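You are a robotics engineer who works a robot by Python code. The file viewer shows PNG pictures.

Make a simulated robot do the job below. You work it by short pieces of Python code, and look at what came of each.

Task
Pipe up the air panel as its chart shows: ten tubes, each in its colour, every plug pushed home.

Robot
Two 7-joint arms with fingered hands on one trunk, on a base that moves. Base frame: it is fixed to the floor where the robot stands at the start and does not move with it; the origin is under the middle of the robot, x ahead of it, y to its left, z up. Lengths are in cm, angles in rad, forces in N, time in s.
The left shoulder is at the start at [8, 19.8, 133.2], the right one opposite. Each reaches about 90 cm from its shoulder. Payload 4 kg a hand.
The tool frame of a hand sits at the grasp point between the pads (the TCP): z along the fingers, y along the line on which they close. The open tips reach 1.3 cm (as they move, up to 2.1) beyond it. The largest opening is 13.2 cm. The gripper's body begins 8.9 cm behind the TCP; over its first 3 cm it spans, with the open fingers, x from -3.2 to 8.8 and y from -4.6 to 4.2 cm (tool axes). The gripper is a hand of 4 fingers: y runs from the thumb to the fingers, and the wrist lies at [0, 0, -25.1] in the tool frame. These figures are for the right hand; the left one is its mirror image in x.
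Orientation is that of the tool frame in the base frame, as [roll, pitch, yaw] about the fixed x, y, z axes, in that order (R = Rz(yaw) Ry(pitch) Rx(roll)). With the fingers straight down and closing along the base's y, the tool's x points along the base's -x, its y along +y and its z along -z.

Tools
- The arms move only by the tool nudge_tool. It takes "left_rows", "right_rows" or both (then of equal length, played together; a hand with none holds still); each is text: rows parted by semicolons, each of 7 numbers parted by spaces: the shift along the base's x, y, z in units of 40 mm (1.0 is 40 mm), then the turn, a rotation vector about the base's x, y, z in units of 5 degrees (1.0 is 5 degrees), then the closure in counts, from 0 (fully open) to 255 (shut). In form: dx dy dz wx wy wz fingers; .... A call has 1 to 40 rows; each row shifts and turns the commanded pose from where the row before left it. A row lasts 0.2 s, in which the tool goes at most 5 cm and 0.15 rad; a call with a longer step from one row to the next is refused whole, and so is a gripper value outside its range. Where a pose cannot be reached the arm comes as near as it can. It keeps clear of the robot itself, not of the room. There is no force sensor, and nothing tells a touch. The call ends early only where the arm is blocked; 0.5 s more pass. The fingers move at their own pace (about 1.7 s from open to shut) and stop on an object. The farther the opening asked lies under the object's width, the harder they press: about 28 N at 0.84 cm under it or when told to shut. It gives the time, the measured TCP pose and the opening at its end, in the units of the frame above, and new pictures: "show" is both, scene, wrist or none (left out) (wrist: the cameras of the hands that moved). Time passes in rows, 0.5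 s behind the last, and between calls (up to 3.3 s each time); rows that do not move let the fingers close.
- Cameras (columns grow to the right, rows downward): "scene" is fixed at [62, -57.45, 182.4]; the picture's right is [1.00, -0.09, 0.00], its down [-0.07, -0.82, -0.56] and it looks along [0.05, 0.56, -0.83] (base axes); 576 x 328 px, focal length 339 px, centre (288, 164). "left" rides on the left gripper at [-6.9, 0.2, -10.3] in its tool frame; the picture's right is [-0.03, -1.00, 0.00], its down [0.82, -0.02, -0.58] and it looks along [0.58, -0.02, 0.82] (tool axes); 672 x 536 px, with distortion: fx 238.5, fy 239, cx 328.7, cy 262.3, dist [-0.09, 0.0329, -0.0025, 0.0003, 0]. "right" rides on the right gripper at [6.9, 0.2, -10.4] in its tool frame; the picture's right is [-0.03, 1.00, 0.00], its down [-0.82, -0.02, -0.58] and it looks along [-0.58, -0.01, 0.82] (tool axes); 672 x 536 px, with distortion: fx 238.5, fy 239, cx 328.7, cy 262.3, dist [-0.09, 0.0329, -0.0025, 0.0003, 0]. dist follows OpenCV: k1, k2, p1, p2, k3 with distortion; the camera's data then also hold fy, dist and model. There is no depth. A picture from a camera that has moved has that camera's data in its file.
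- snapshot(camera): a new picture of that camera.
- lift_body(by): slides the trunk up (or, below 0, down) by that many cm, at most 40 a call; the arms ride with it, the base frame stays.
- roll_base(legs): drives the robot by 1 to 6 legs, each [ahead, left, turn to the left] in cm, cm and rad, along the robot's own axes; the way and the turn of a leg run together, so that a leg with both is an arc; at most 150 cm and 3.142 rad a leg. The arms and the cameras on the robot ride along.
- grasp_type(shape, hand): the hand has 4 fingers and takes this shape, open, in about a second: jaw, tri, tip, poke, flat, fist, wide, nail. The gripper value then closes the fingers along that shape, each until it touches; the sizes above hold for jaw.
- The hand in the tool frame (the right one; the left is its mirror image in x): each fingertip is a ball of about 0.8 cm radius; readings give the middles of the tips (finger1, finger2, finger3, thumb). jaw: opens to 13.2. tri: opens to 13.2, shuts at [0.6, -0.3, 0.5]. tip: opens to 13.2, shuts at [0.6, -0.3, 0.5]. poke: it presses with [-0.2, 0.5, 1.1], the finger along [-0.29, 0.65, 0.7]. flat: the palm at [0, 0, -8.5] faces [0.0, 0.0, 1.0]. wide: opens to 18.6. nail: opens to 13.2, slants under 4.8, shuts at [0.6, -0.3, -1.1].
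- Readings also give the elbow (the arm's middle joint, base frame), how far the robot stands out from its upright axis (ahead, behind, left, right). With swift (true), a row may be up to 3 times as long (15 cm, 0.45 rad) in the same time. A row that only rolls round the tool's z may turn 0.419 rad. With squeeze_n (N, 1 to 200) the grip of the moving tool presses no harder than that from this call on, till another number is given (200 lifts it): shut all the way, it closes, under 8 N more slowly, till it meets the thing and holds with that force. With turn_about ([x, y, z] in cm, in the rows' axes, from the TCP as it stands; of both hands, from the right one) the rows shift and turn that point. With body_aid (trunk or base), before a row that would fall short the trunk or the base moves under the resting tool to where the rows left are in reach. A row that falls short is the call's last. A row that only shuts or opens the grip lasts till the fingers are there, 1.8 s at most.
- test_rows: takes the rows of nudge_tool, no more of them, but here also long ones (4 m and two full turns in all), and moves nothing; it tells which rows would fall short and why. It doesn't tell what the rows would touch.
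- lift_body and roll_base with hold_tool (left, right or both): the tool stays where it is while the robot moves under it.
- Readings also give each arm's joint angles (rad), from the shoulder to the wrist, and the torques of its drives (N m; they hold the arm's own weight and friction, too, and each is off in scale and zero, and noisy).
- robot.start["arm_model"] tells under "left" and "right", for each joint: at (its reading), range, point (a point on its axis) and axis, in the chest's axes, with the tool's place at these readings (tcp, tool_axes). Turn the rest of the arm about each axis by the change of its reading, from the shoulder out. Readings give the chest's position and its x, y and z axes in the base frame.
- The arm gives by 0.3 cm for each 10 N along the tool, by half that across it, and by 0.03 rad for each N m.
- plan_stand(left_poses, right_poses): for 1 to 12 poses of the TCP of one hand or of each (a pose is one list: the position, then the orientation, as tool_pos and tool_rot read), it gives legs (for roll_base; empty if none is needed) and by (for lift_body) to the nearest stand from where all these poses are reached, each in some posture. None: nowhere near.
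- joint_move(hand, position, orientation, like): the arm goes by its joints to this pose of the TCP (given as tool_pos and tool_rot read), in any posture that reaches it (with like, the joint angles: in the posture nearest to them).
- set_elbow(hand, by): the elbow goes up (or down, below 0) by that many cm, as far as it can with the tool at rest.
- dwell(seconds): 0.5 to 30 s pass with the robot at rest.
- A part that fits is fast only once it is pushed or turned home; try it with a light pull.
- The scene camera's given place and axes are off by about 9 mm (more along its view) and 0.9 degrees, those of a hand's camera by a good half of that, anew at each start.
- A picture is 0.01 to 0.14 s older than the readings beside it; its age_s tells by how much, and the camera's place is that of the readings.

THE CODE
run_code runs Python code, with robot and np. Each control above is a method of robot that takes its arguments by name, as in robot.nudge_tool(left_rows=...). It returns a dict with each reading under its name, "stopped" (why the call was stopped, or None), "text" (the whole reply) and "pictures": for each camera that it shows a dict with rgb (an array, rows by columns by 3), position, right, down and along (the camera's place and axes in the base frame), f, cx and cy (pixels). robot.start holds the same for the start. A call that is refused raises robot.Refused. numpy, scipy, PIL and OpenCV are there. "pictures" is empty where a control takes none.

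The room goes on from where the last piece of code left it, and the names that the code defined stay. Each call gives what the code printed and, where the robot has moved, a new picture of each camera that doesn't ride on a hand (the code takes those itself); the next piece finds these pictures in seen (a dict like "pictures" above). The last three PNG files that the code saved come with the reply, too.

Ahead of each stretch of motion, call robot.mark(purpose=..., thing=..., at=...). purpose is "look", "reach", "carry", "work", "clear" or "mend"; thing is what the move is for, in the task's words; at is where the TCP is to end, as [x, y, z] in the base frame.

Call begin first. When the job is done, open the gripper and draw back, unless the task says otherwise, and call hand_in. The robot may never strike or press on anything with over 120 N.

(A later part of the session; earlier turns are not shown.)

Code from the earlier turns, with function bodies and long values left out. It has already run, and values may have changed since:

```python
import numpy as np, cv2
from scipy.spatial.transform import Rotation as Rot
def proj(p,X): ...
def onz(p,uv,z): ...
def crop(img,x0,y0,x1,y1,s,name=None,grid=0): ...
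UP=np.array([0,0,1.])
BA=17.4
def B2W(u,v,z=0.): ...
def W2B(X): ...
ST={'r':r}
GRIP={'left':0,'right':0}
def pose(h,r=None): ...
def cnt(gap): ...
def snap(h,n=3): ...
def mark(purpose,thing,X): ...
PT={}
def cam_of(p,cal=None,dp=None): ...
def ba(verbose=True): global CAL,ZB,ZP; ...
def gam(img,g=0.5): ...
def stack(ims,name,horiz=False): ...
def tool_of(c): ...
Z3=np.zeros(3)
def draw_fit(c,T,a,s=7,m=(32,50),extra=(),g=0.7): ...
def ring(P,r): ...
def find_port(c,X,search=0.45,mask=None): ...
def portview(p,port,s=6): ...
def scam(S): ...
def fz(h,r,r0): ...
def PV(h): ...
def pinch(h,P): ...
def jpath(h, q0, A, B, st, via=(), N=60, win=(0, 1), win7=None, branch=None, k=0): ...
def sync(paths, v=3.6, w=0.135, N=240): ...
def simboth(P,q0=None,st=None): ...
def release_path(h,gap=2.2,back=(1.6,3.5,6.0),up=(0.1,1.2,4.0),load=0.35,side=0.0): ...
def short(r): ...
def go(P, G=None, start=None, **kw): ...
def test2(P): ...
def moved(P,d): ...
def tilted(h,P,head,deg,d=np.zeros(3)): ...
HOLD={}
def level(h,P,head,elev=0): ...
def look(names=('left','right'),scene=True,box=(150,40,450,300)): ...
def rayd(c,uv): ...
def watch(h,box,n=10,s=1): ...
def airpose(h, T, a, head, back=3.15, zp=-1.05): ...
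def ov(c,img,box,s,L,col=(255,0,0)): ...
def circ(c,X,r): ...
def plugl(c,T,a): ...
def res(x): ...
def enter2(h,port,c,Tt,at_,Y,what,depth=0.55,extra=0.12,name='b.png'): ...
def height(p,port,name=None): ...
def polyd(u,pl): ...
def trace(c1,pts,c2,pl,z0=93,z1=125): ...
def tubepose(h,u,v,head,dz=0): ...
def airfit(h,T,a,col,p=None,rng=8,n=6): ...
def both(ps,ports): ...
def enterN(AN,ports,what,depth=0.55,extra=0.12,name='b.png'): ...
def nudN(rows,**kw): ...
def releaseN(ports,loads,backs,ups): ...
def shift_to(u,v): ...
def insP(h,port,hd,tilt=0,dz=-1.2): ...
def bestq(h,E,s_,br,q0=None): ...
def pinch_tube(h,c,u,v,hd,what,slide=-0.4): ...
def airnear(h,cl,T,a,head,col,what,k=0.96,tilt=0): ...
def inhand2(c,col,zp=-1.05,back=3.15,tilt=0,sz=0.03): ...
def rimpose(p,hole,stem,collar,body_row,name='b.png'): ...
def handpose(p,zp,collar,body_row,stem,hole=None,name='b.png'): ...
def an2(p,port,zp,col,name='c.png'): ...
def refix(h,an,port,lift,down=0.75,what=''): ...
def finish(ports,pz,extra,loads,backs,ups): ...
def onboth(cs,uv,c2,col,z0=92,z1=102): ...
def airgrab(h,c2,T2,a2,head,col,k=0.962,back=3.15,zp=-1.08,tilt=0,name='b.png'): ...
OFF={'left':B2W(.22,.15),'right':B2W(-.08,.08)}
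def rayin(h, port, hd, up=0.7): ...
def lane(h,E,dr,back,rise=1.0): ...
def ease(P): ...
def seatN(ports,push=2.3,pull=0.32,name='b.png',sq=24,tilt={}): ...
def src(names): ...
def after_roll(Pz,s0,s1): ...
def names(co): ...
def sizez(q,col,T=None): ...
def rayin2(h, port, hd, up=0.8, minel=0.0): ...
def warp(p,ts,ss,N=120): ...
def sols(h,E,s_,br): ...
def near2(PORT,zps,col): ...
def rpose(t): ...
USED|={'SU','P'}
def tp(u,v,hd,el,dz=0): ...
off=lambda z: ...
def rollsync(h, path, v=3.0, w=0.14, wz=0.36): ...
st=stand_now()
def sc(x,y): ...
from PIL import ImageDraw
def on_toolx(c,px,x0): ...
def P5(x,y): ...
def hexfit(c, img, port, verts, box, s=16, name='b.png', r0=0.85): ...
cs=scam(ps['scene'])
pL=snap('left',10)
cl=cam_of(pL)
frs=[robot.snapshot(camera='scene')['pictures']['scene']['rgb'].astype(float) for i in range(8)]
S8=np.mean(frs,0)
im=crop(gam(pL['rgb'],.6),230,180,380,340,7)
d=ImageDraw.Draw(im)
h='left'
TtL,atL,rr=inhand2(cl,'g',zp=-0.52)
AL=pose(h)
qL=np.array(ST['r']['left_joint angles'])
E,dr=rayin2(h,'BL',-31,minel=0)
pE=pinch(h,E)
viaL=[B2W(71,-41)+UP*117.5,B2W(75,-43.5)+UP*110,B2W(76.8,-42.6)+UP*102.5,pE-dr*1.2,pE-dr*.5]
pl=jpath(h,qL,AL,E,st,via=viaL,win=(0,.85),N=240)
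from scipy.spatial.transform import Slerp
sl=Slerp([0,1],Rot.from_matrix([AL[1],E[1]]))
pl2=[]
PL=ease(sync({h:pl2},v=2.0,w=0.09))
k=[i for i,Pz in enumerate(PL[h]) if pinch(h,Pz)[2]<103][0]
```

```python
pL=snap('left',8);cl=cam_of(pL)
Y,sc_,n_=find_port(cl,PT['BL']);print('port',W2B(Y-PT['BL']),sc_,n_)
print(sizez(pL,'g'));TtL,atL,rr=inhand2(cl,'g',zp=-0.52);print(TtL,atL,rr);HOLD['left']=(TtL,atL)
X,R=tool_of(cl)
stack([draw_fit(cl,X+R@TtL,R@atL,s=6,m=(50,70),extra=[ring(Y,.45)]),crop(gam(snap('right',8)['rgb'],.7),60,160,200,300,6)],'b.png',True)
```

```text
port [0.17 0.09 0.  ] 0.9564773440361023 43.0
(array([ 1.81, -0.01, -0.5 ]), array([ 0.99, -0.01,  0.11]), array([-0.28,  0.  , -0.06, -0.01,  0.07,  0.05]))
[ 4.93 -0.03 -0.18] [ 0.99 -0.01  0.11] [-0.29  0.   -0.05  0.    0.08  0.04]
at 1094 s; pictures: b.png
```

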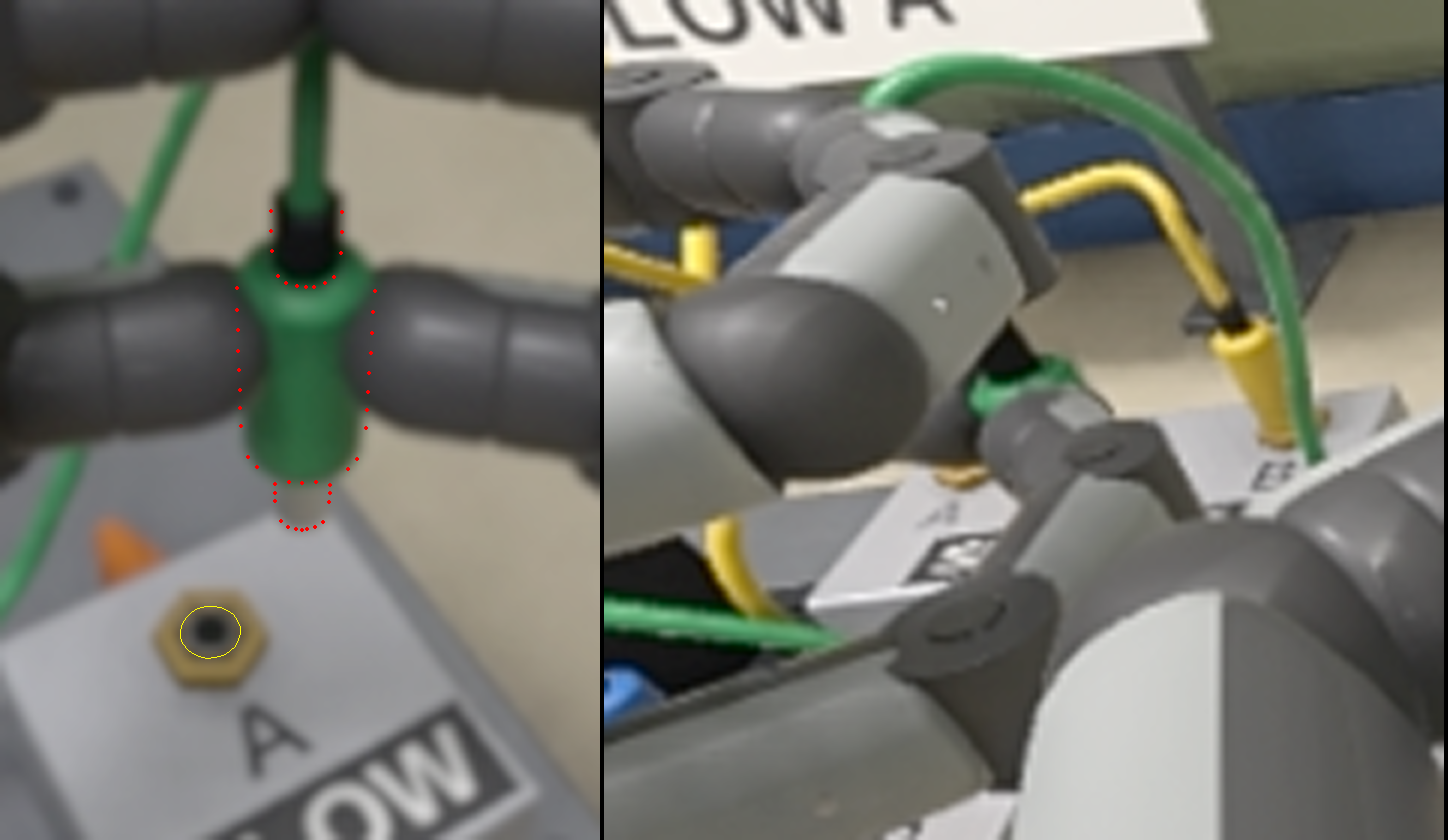

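```python
h='left';AL=pose(h)
E,dr=rayin2(h,'BL',-31,minel=0);E=moved(E,(Y-PT['BL'])-OFF[h]);pE=pinch(h,E)
p0=pinch(h,AL);print(W2B(p0),W2B(pE),np.degrees(np.arcsin(-E[1][2,2])))
pts=[p0*0.68+(pE-dr*1.5)*0.32+UP*-0.2,p0*0.3+(pE-dr*1.5)*0.7,pE-dr*1.2,pE-dr*0.45,pE]
PL={h:[(p_-E[1]@PV(h),E[1]) for p_ in pts]}
for p_ in pts: print(W2B(p_))
assert test2(PL)
mark('carry','green plug to BLOW A',E[0])
go(PL,start={h:AL})
PORT={'left':'BL'}
ps,AN=near2(PORT,{'left':-0.52},'g')
```

```text
[ 76.78 -42.45 102.13] [ 78.87 -42.08  96.96] 6.054033278937941
[ 77.14 -42.15 100.75]
[ 77.57 -41.8   99.56]
[ 78.1  -41.63  98.16]
[ 78.58 -41.91  97.41]
[ 78.87 -42.08  96.96]
['every row is in reach']
left t 1095.9 at [ 79.93 -42.69  98.74] err [0.05 0.   0.09] 0.5 deg gap 0.23 q [-0.11 -0.12  0.21  1.65  1.13 -0.57  0.73]
tip in tool [ 4.93 -0.03 -0.2 ] axis [ 0.99 -0.01  0.1 ] res None
 port seen [ 0.22 -0.04] 0.93 others [] | tip-port fwd -0.73 left 0.14 up 0.96 | lean fwd -0.5 left 0.2
at 1096 s; pictures: scene, c.png, b.png, a.png
```

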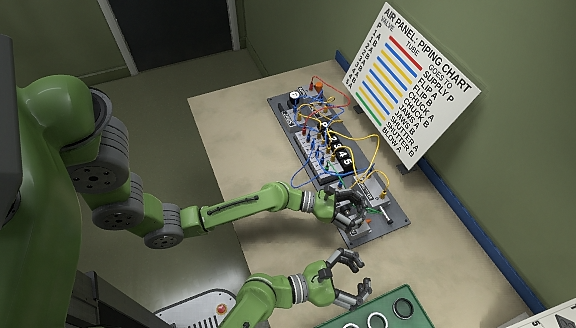

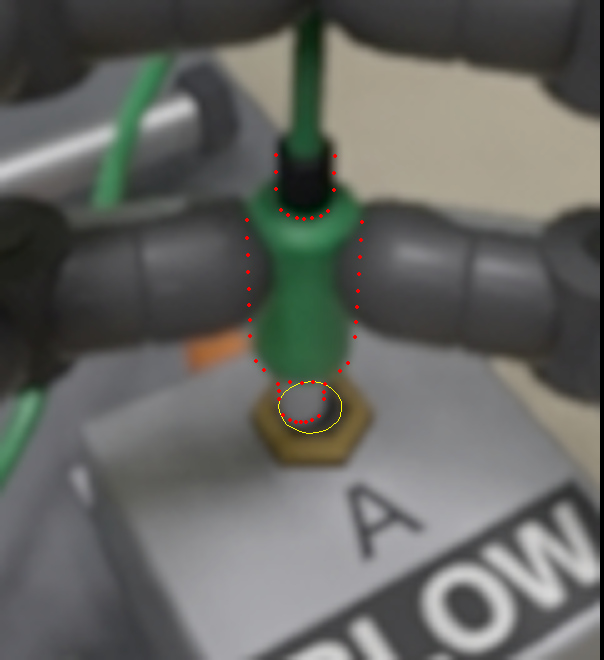

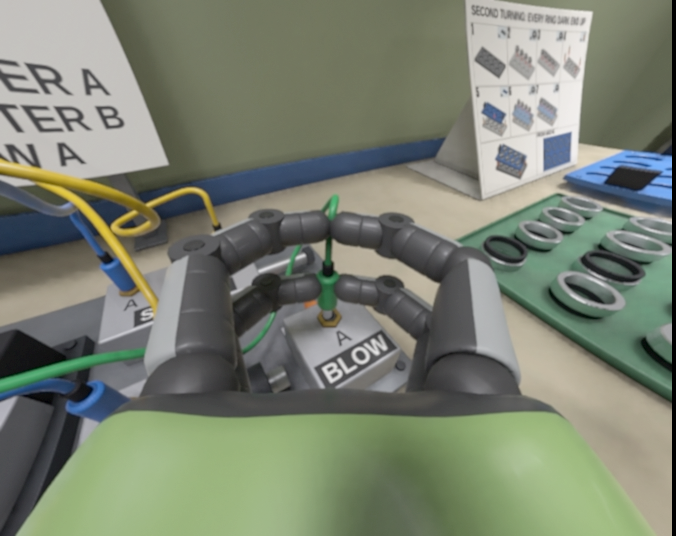

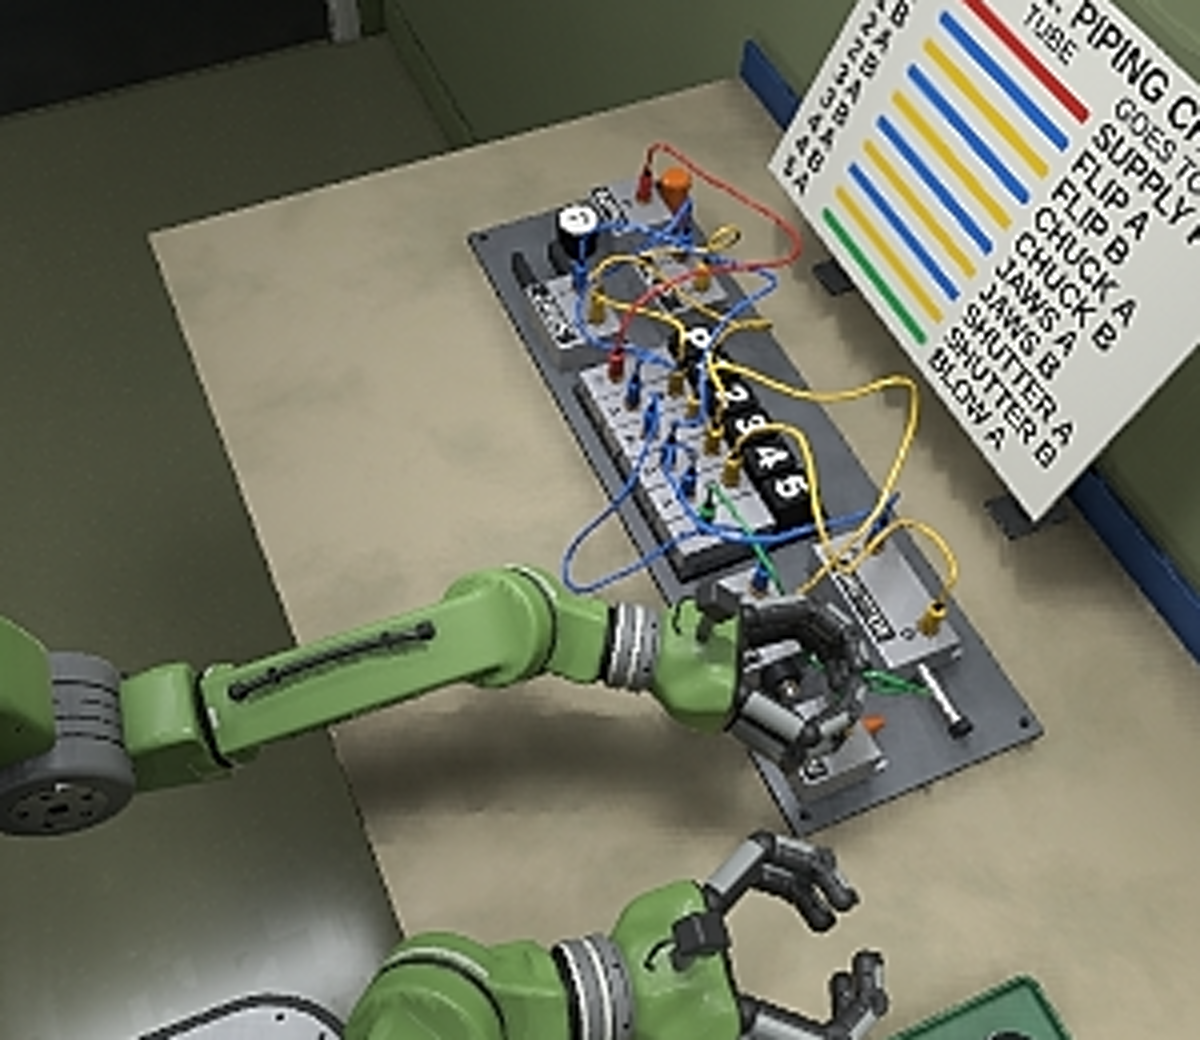

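```python
pL=snap('left',12);cl=cam_of(pL)
an=an2(pL,'BL',-0.52,'g',name='c.png');c_,Tt,at_,Yb=an
box=np.array([308,290,350,335]);s=22
im=crop(gam(pL['rgb'],.6),*box,s,grid=5);d=ImageDraw.Draw(im)
X,R=tool_of(cl)
for Yc,rad,col in((Yb,.45,(255,255,0)),(Yb,.88,(255,255,0)),(X+R@Tt,.28,(255,0,0))):
    U=[tuple((proj(cl,v)-box[:2]+.5)*s) for v in ring(Yc,rad)];d.line(U+U[:1],fill=col)
im.save('b.png');print(proj(cl,Yb),proj(cl,X+R@Tt))
```

```text
tip in tool [ 4.93 -0.03 -0.2 ] axis [ 0.99 -0.01  0.1 ] res None
 port seen [ 0.22 -0.04] 0.92 others [] | tip-port fwd -0.72 left 0.13 up 0.96 | lean fwd -0.4 left 0.2
[328.65 314.98] [326.84 315.12]
at 1096 s; pictures: c.png, b.png
```

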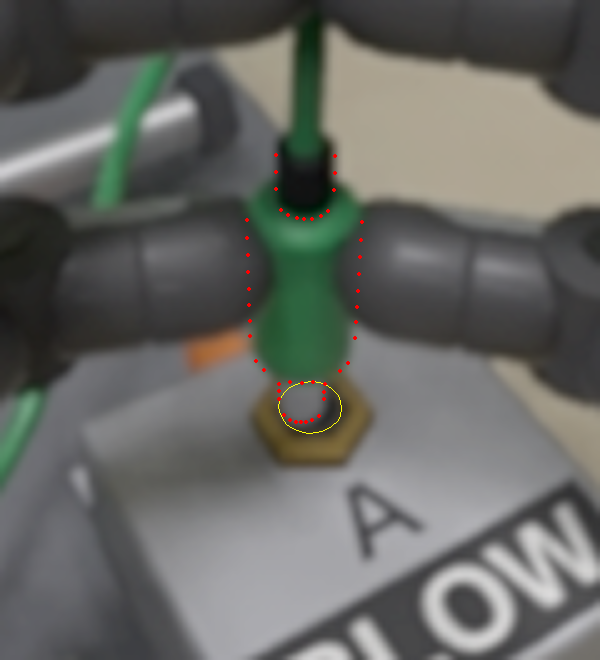

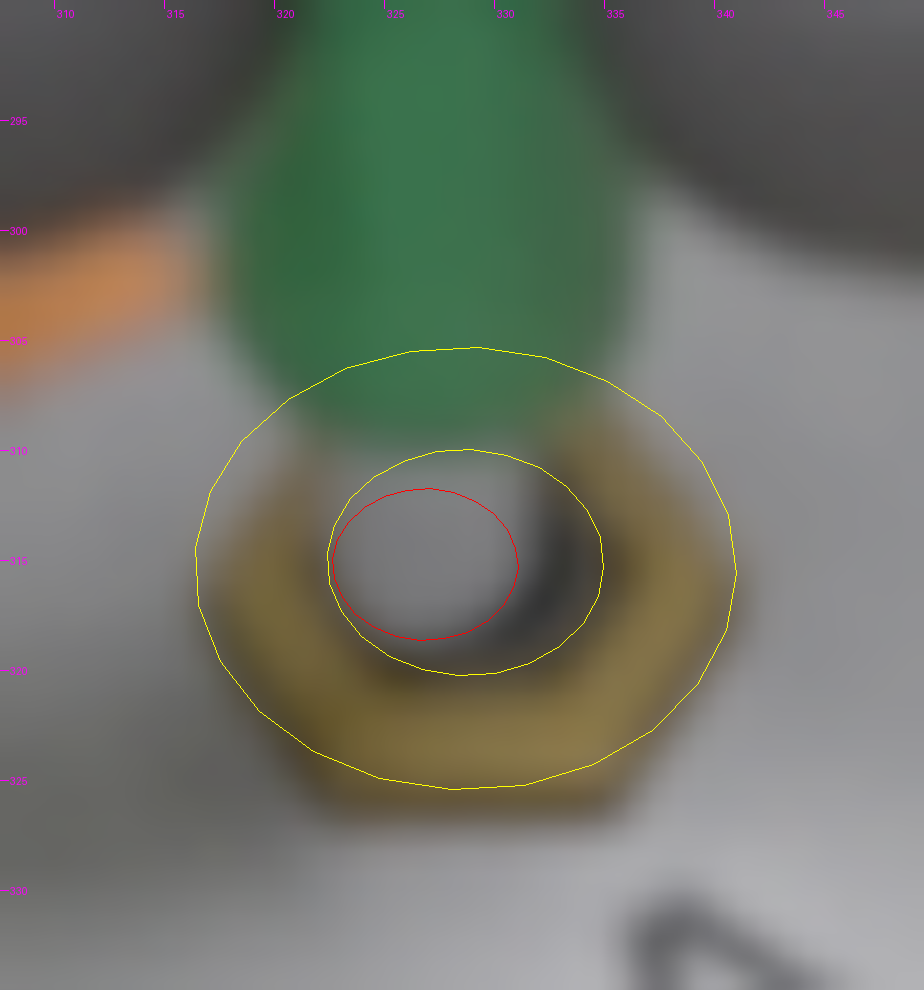

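```python
Yb=onz(cl,(328.9,315.5),ZP)
AN={'left':(c_,Tt,at_,Yb)}
pe=enterN(AN,PORT,'green plug into BLOW A',extra=0.12,depth=0.7)
p=snap('left',8);crop(gam(p['rgb'],.7),290,250,370,345,10,'c.png',grid=10);print(ST['r']['left_fingertips'])
```

```text
left t 1097.3 at [ 80.48 -43.08  97.31] err [0.05 0.05 0.16] 0.1 deg gap 0.23 q [-0.12 -0.08  0.17  1.6   1.19 -0.53  0.64]
left force [ 0.38 -0.02 -4.36]  tip-port [-0.05  0.09 -0.5 ]
[[-1.9, 0.7, -0.9], [1.79, 1.05, -1.19], [1.83, -1.08, -1.23], [-1.9, -0.79, -1.15]]
at 1097 s; pictures: scene, b.png, c.png
```

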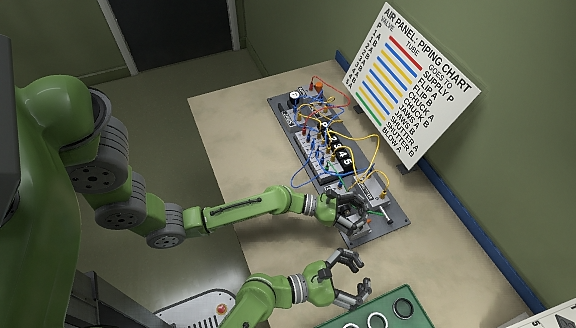

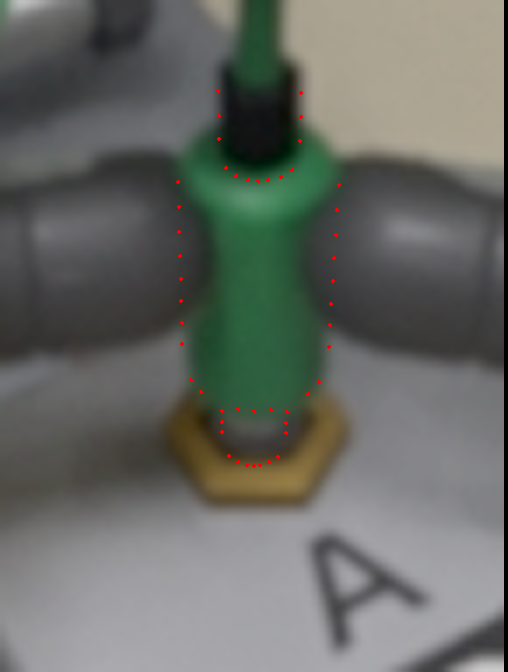

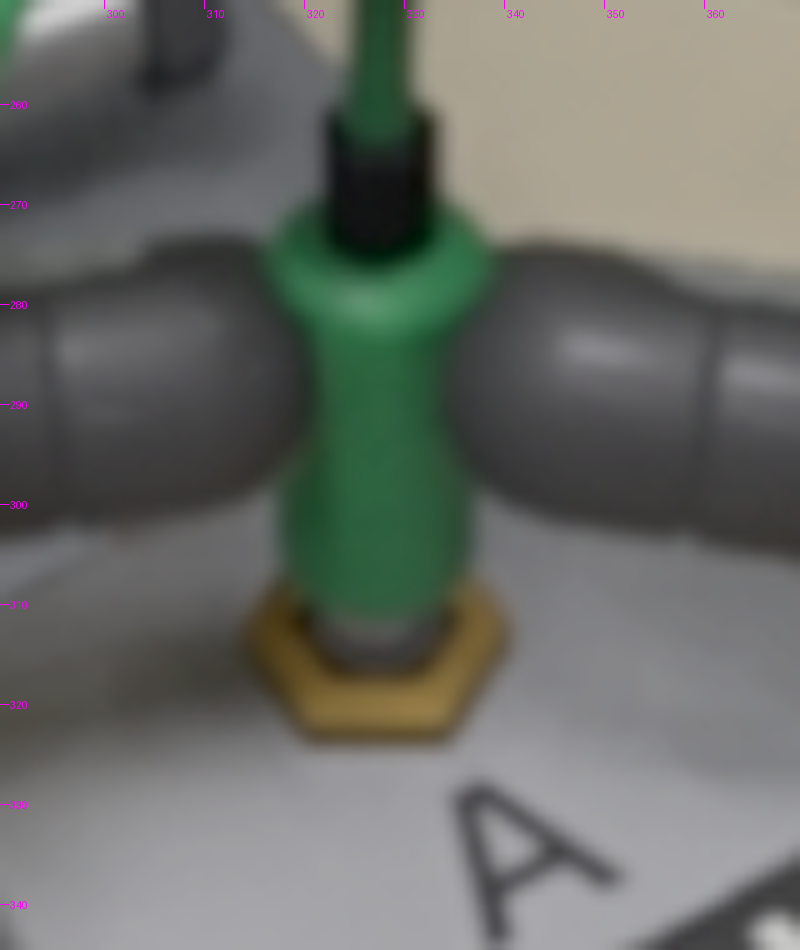

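```python
pz=seatN(PORT,push=2.15,pull=0.32,sq=22);print(ST['r']['left_fingertips'])
```

```text
left push force [  1.75   1.19 -24.56] went 0.61 give 1.54
left pull force [ 3.17 -0.74  3.61] rose 0.05
[[-1.8, 0.59, -1.03], [1.79, 1.05, -1.19], [1.83, -1.08, -1.23], [-1.92, -0.65, -1.18]]
at 1100 s; pictures: scene, b.png
```

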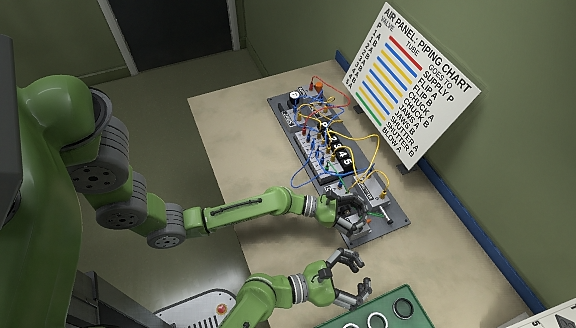

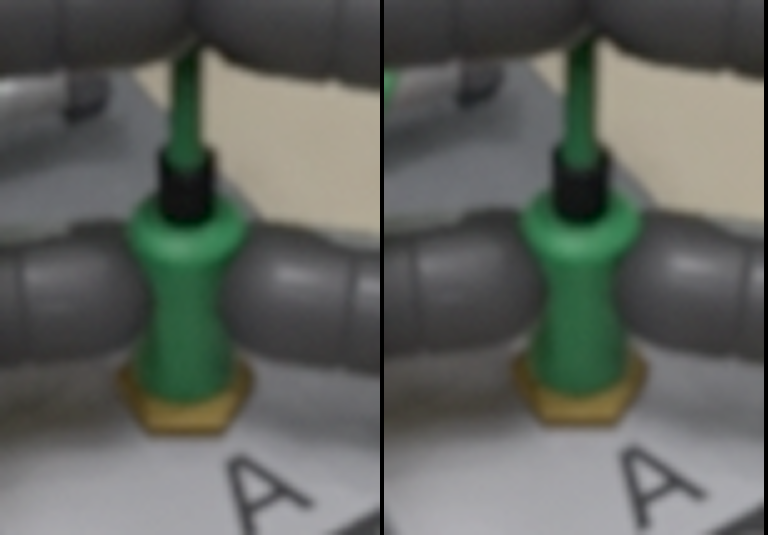

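```python
h='left'
r=nudN({h:[(UP*0.16,Z3,255)]})
p=snap(h,4);dz=tool_of(cam_of(p))[0][2]-tool_of(cam_of(pz[h]))[0][2];print(h,'pull',fz(h,r,ST['r0']),'rose %.2f'%dz)
stack([portview(pz[h],'BL',7),portview(p,'BL',7)],'b.png',True);pz2=p
ps=look()
```

```text
left pull [0.4  0.15 7.34] rose 0.06
at 1101 s; pictures: scene, b.png, a.png
```

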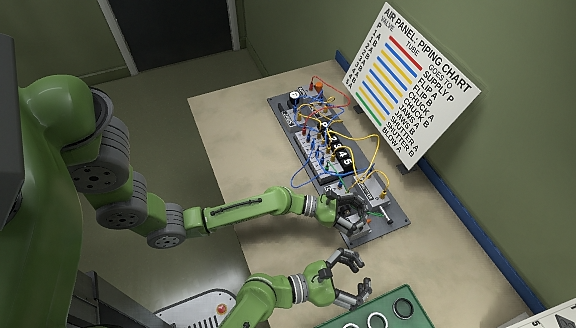

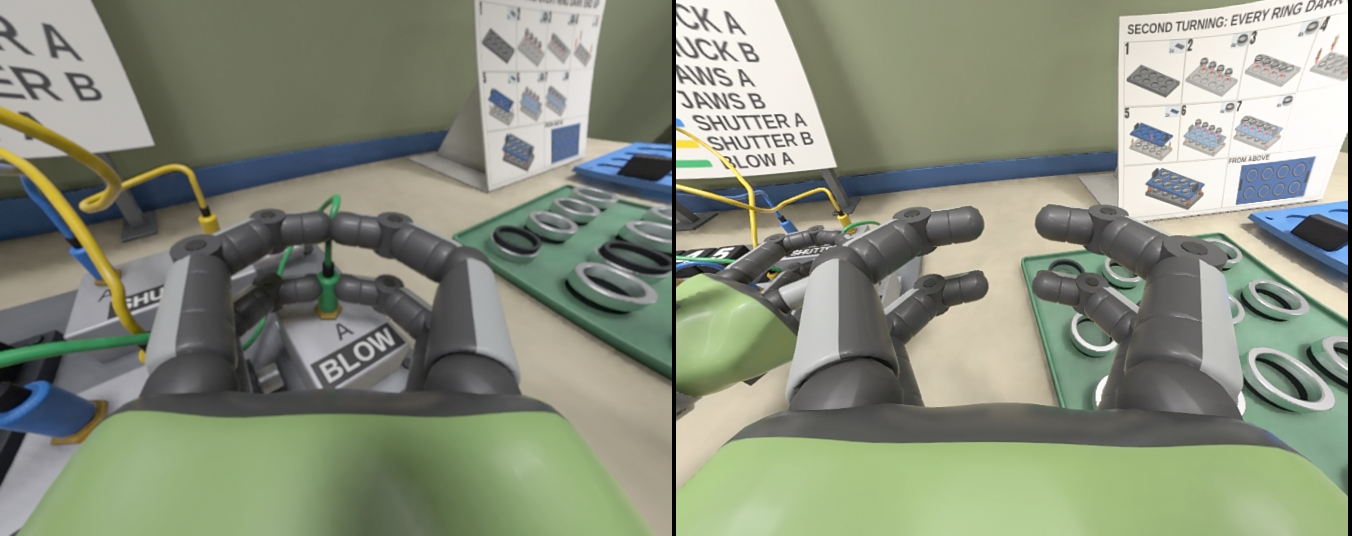

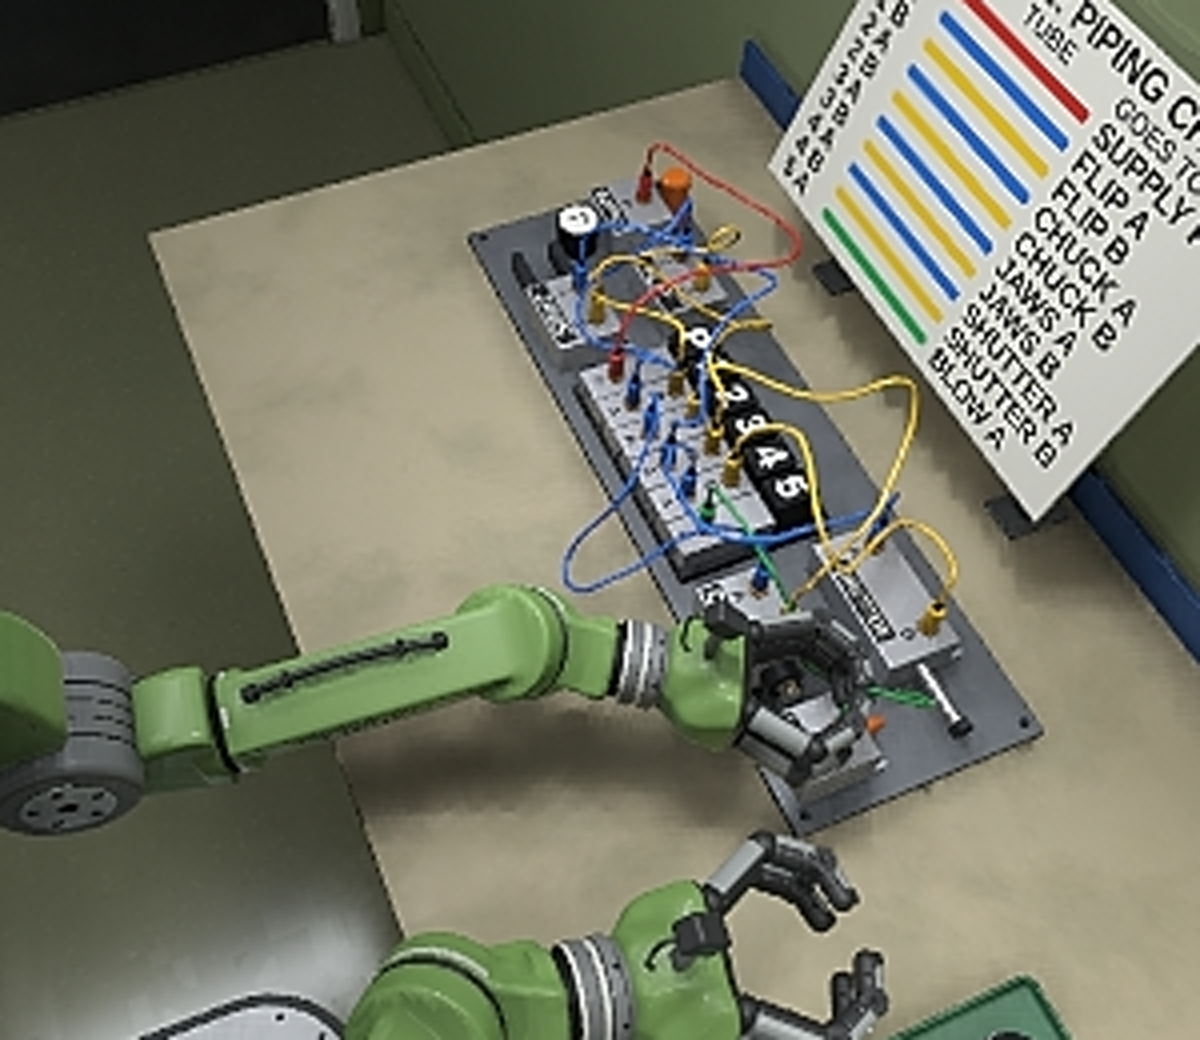

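```python
h='left'
S_,rp,gr=release_path(h,gap=2.0,load=0.5,back=(1.6,4,7.2),up=(0.1,0.9,2.4),side=-1.2)
A2=rp[-1];print(W2B(pinch(h,A2)))
FL=level('left',B2W(62,-35.5)+UP*105,-36,10)
AR=pose('right');FR=level('right',B2W(63.5,-62)+UP*108,-16,16)
def lin(A,B,h,n=240,bump=Z3):
    sl=Slerp([0,1],Rot.from_matrix([A[1],B[1]]));a,b=pinch(h,A),pinch(h,B);o=[]
    for s_ in np.linspace(0,1,n+1):
        R=sl(s_).as_matrix();o.append((a+(b-a)*s_+bump*4*s_*(1-s_)-R@PV(h),R))
    return o
P2=ease(sync({'left':lin(A2,FL,'left')},v=3.0,w=0.1))
PLf=rp+P2['left']+[FL]*4;n=len(PLf);m=len(rp)+len(P2['left'])
lr=lin(AR,FR,'right');PRf=[AR,AR]+[lr[int(240*(lambda s_:s_*s_*(3-2*s_))((i+1)/(m-2)))] for i in range(m-2)]+[FR]*4
GL=gr+[cnt(2.0)]+[0]*(n-len(gr)-1);GRr=[GRIP['right']]*5+[0]*(n-5)
PF={'left':PLf,'right':PRf}
for a,b,g1,g2 in zip(PLf,PRf,GL,GRr): print(W2B(pinch('left',a)),W2B(pinch('right',b)),g1,g2)
simboth(PF);print(test2(PF))
```

```text
[ 72.57 -40.03  97.35]
[ 79.43 -42.54  94.95] [ 67.78 -58.44 103.03] 255 212
[ 79.43 -42.54  94.95] [ 67.78 -58.44 103.03] 216 212
[ 77.9  -41.98  95.05] [ 67.63 -58.56 103.2 ] 216 212
[ 75.62 -41.15  95.85] [ 67.24 -58.88 103.65] 216 212
[ 72.57 -40.03  97.35] [ 66.67 -59.36 104.32] 216 212
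[ 70.46 -39.12  98.88] [ 65.99 -59.92 105.1 ] 216 0
[ 68.34 -38.22 100.41] [ 65.3  -60.5  105.91] 0 0
[ 66.23 -37.31 101.94] [ 64.62 -61.06 106.7 ] 0 0
[ 64.11 -36.41 103.47] [ 64.05 -61.54 107.36] 0 0
[ 62.74 -35.81 104.47] [ 63.66 -61.87 107.81] 0 0
[ 62.  -35.5 105. ] [ 63.5 -62.  108. ] 0 0
[ 62.  -35.5 105. ] [ 63.5 -62.  108. ] 0 0
[ 62.  -35.5 105. ] [ 63.5 -62.  108. ] 0 0
[ 62.  -35.5 105. ] [ 63.5 -62.  108. ] 0 0
[ 62.  -35.5 105. ] [ 63.5 -62.  108. ] 0 0
 left 15 err 0.00 end [ 0.26 -0.62  0.37  2.23  1.42 -1.22  0.94] margin [1.61 0.53 0.61 0.34 1.44 1.64 2.06] minJ6 0.52 step 0.13
    over bench, panel [ 4.8 -0.2]
 right 15 err 0.02 end [-0.55 -0.96  1.    1.96  1.86  1.27 -1.06] margin [1.32 0.2  0.66 0.6  0.98 1.6  1.94] minJ6 0.89 step 0.06
    over bench, panel [13.4 99. ]
  arms gap min 8.9 at 3, end 15.4; plugs apart max 26.7
['every row is in reach']
True
at 1101 s; pictures: scene
```

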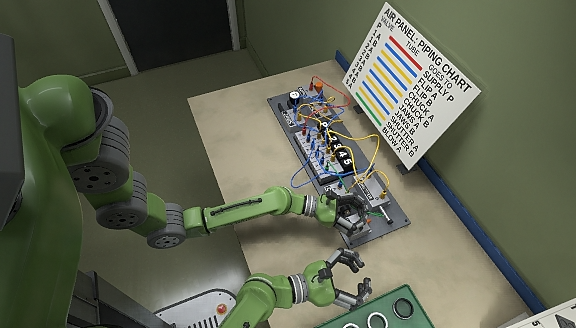

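```python
FL=level('left',B2W(64.5,-41.5)+UP*105,-32,10);FR=level('right',B2W(65.5,-63)+UP*107,-18,12)
P2=ease(sync({'left':lin(A2,FL,'left',bump=B2W(-0.6,0.6))},v=3.0,w=0.1))
PLf=rp+P2['left']+[FL]*1;n=len(PLf);m=len(rp)+len(P2['left'])
lr=lin(AR,FR,'right');PRf=[AR,AR]+[lr[int(240*(lambda s_:s_*s_*(3-2*s_))((i+1)/(m-2)))] for i in range(m-2)]+[FR]*1
GL=gr+[cnt(2.0)]+[0]*(n-len(gr)-1);GRr=[GRIP['right']]*4+[0]*(n-4)
PF={'left':PLf,'right':PRf}
simboth(PF);assert test2(PF)
USED.add('BL');mark('clear','green plug in BLOW A',FL[0])
r=go(PF,{'left':GL,'right':GRr},start={'left':S_,'right':AR},squeeze_n=5)
ps=look()
```

```text
left 11 err 0.00 end [-0.13 -0.62  0.42  2.17  0.9  -0.84  1.16] margin [1.74 0.54 0.61 0.4  1.65 2.03 1.84] minJ6 0.52 step 0.12
    over bench, panel [ 4.8 -0.2]
 right 11 err 0.01 end [-0.5  -0.88  0.93  1.9   1.81  1.17 -0.95] margin [1.36 0.28 0.73 0.67 0.98 1.7  2.05] minJ6 0.89 step 0.05
    over bench, panel [13.4 99. ]
  arms gap min 9.0 at 3, end 9.6; plugs apart max 22.1
['every row is in reach']
left t 1104.6 at [ 65.75 -42.22 106.36] err [ 0.15 -0.03 -0.24] 0.5 deg gap 13.21 q [-0.11 -0.61  0.43  2.15  0.93 -0.83  1.13]
right t 1104.6 at [ 66.49 -63.36 108.57] err [-0.29  0.05  0.02] 0.2 deg gap 13.13 q [-0.51 -0.88  0.93  1.9   1.81  1.17 -0.96]
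at 1105 s; pictures: scene, b.png, a.png
```

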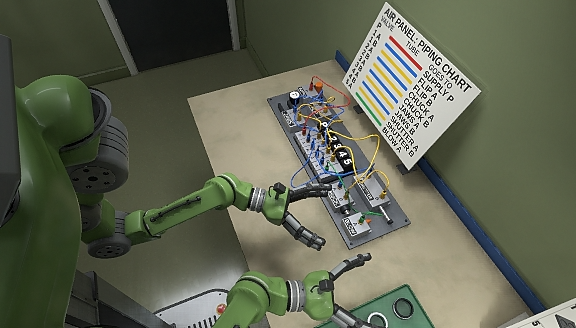

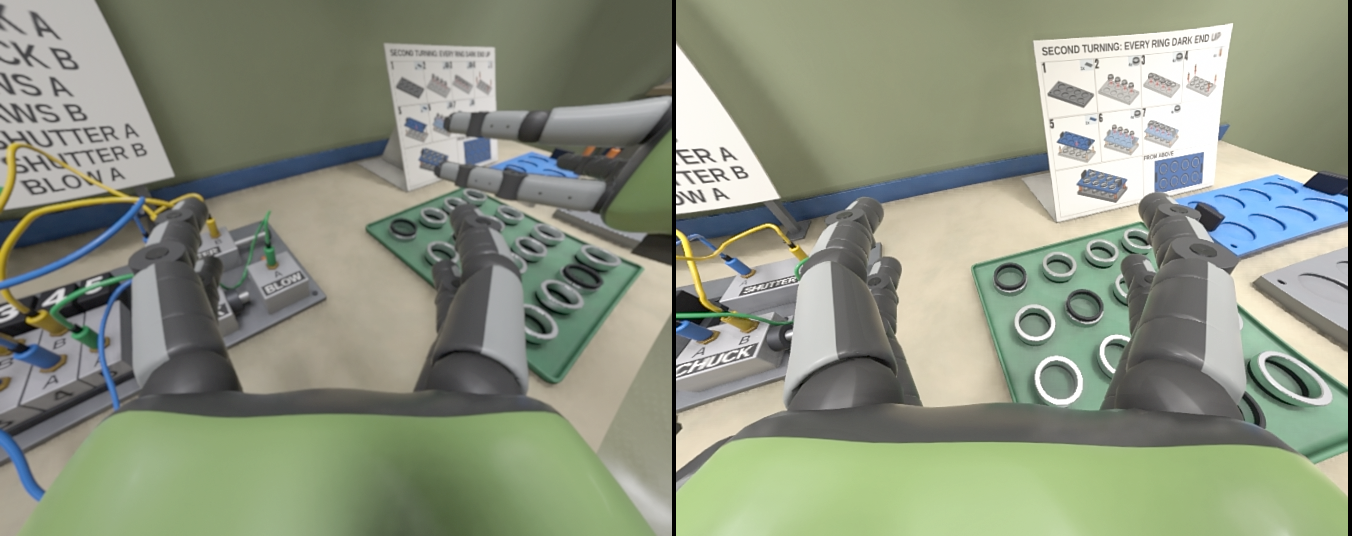

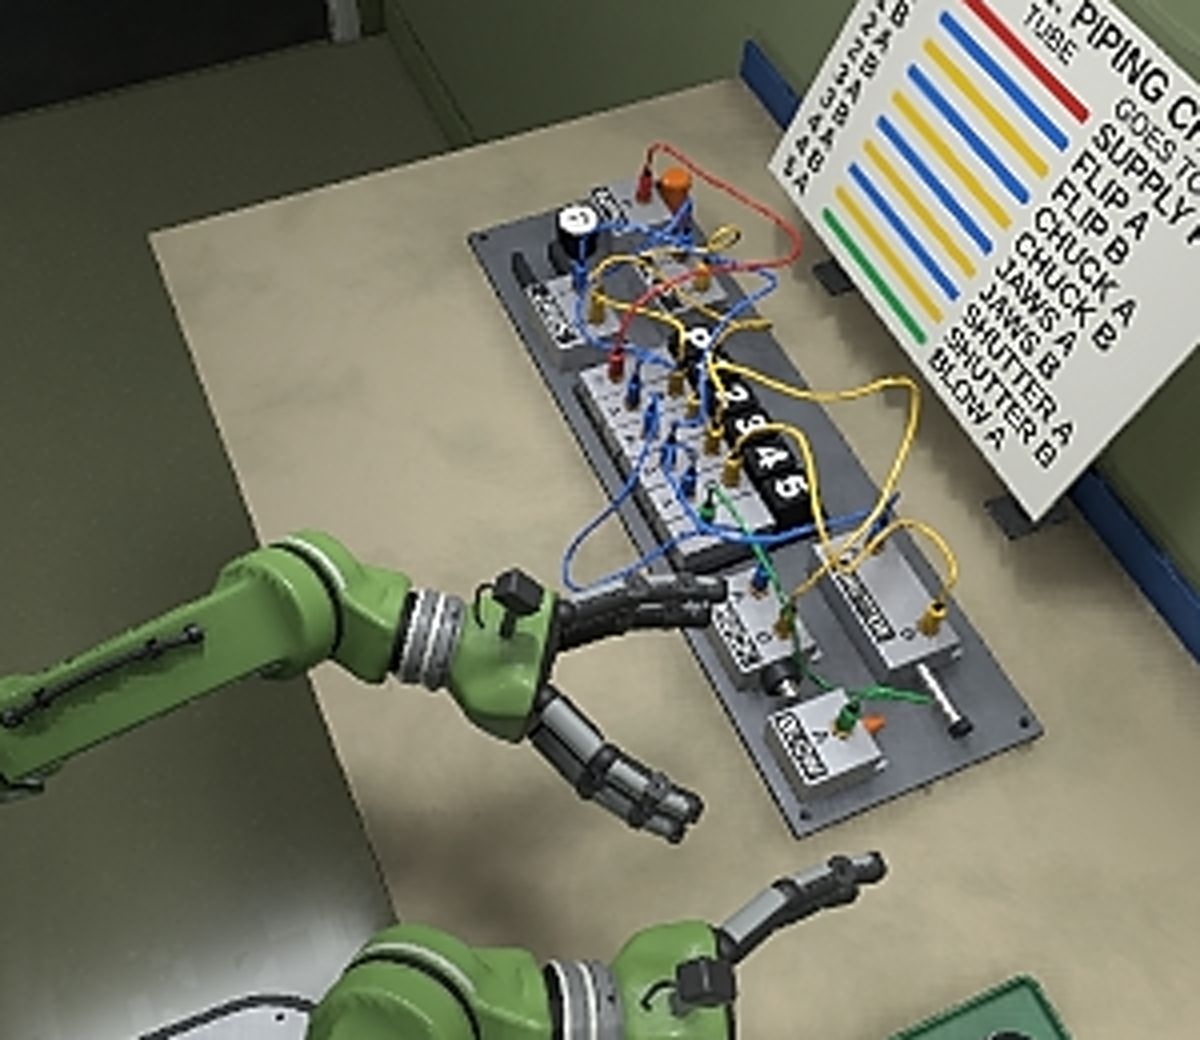

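```python
pL=snap('left',12);cl=cam_of(pL);pR=snap('right',12);cr=cam_of(pR)
frs=[robot.snapshot(camera='scene')['pictures']['scene'] for i in range(12)];S8=np.mean([f['rgb'].astype(float) for f in frs],0);cs=scam(frs[0])
names=['P','A1','A2','A3','A4','A5','B1','B2','B3','B4','SU','FA','FB','JA','JB','CA','CB','SA','SB','BL']
print(sorted(USED))
im=crop(gam(S8,.75),275,70,400,235,8);d=ImageDraw.Draw(im)
for k in names:
    a=(proj(cs,PT[k])-[275,70]+.5)*8;b=(proj(cs,PT[k]+UP*2.9)-[275,70]+.5)*8
    for q in (a,b): d.ellipse([q[0]-2,q[1]-2,q[0]+2,q[1]+2],fill=(255,0,255))
    d.text((a[0]+14,a[1]),k,fill=(255,0,255))
im.save('a.png')
stack([crop(gam(pL['rgb'],.7),0,280,130,400,7),crop(gam(pL['rgb'],.7),195,200,315,320,7)],'b.png',True)
crop(gam(pR['rgb'],.7),0,220,150,360,8,'c.png')
```

```text
['A1', 'A2', 'A3', 'A4', 'A5', 'B1', 'B2', 'B3', 'B4', 'BL', 'CA', 'CB', 'FA', 'FB', 'JA', 'JB', 'P', 'SA', 'SB', 'SU']
at 1105 s; pictures: a.png, b.png, c.png
```

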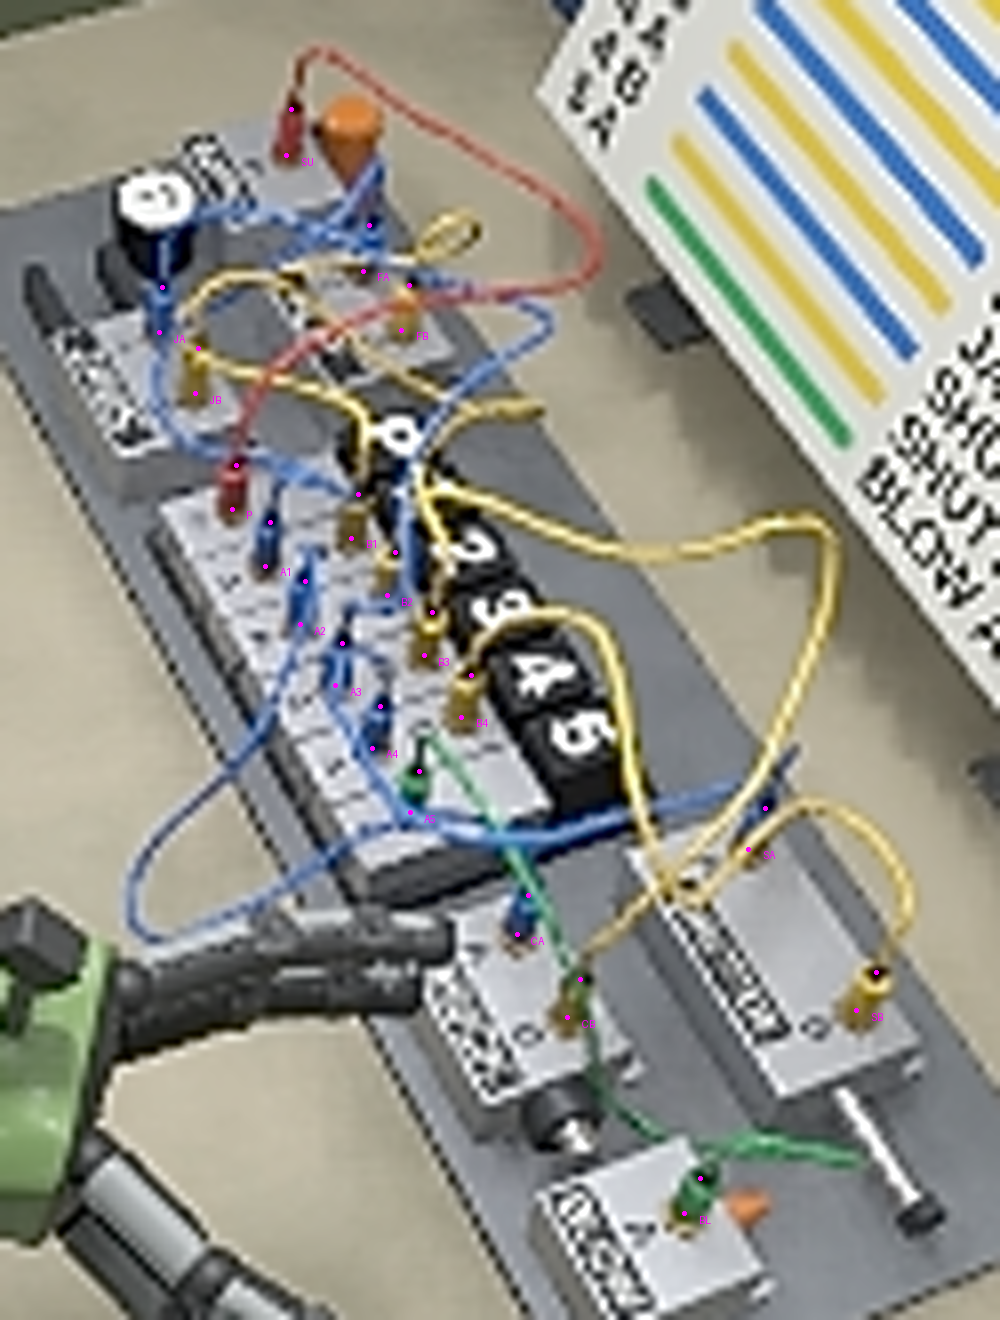

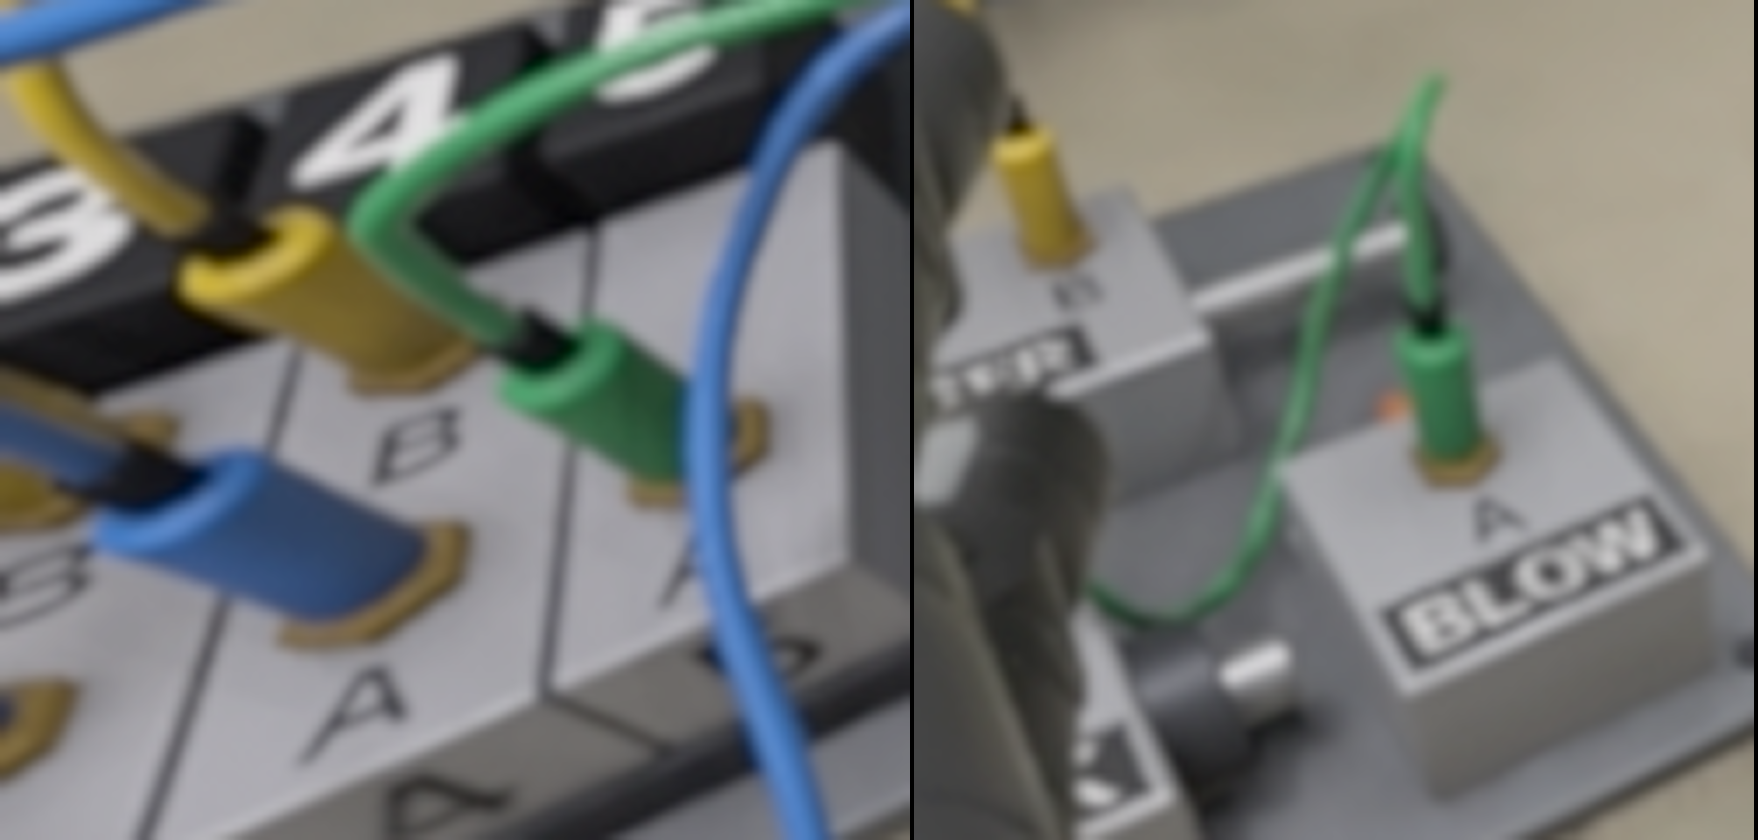

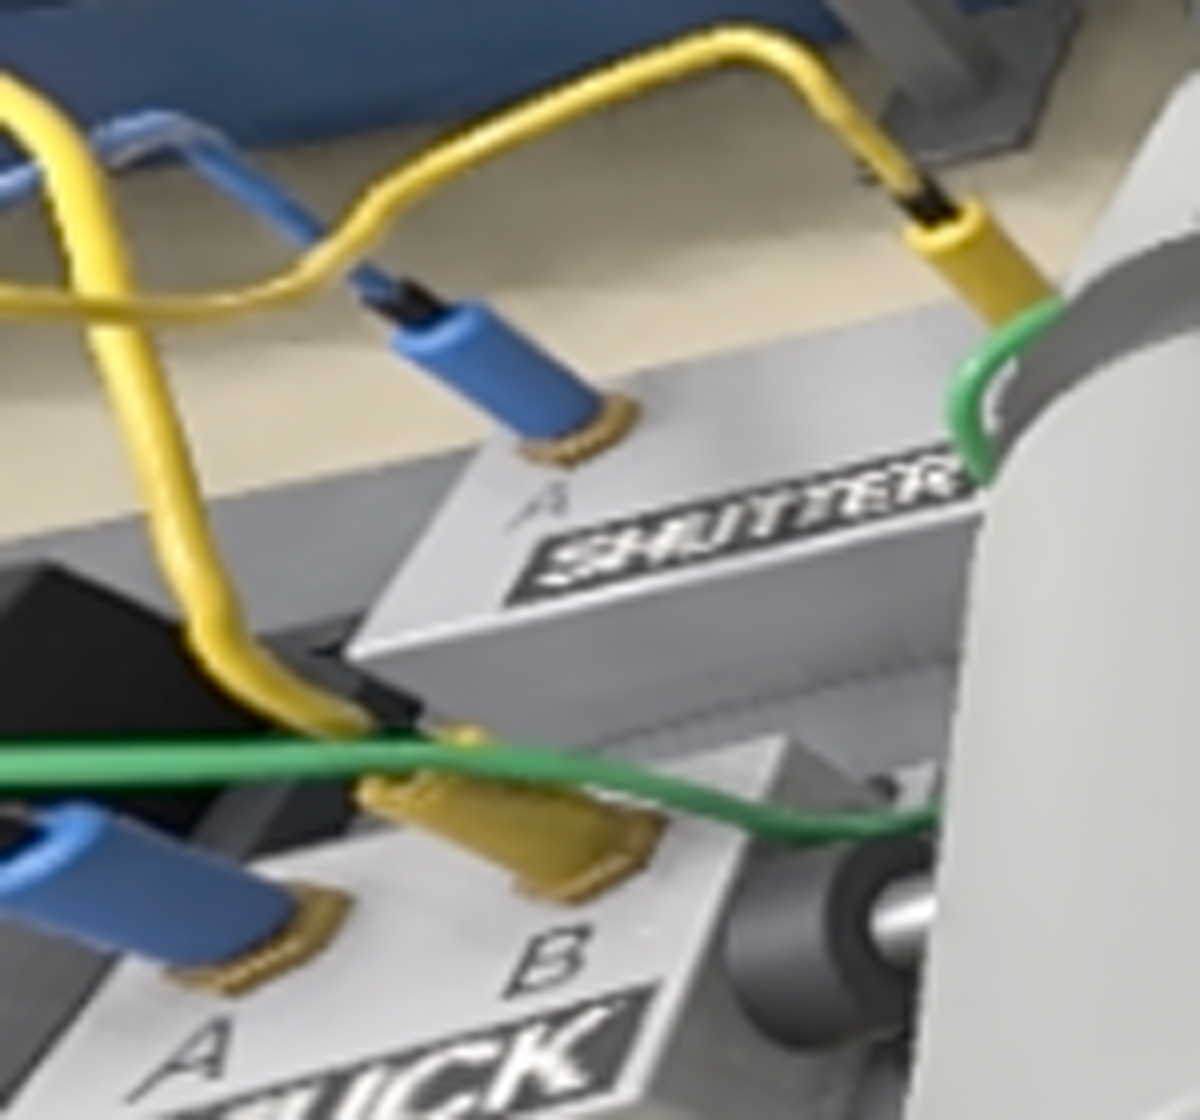

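Request:
hand_in()

```text
Handed in.
```

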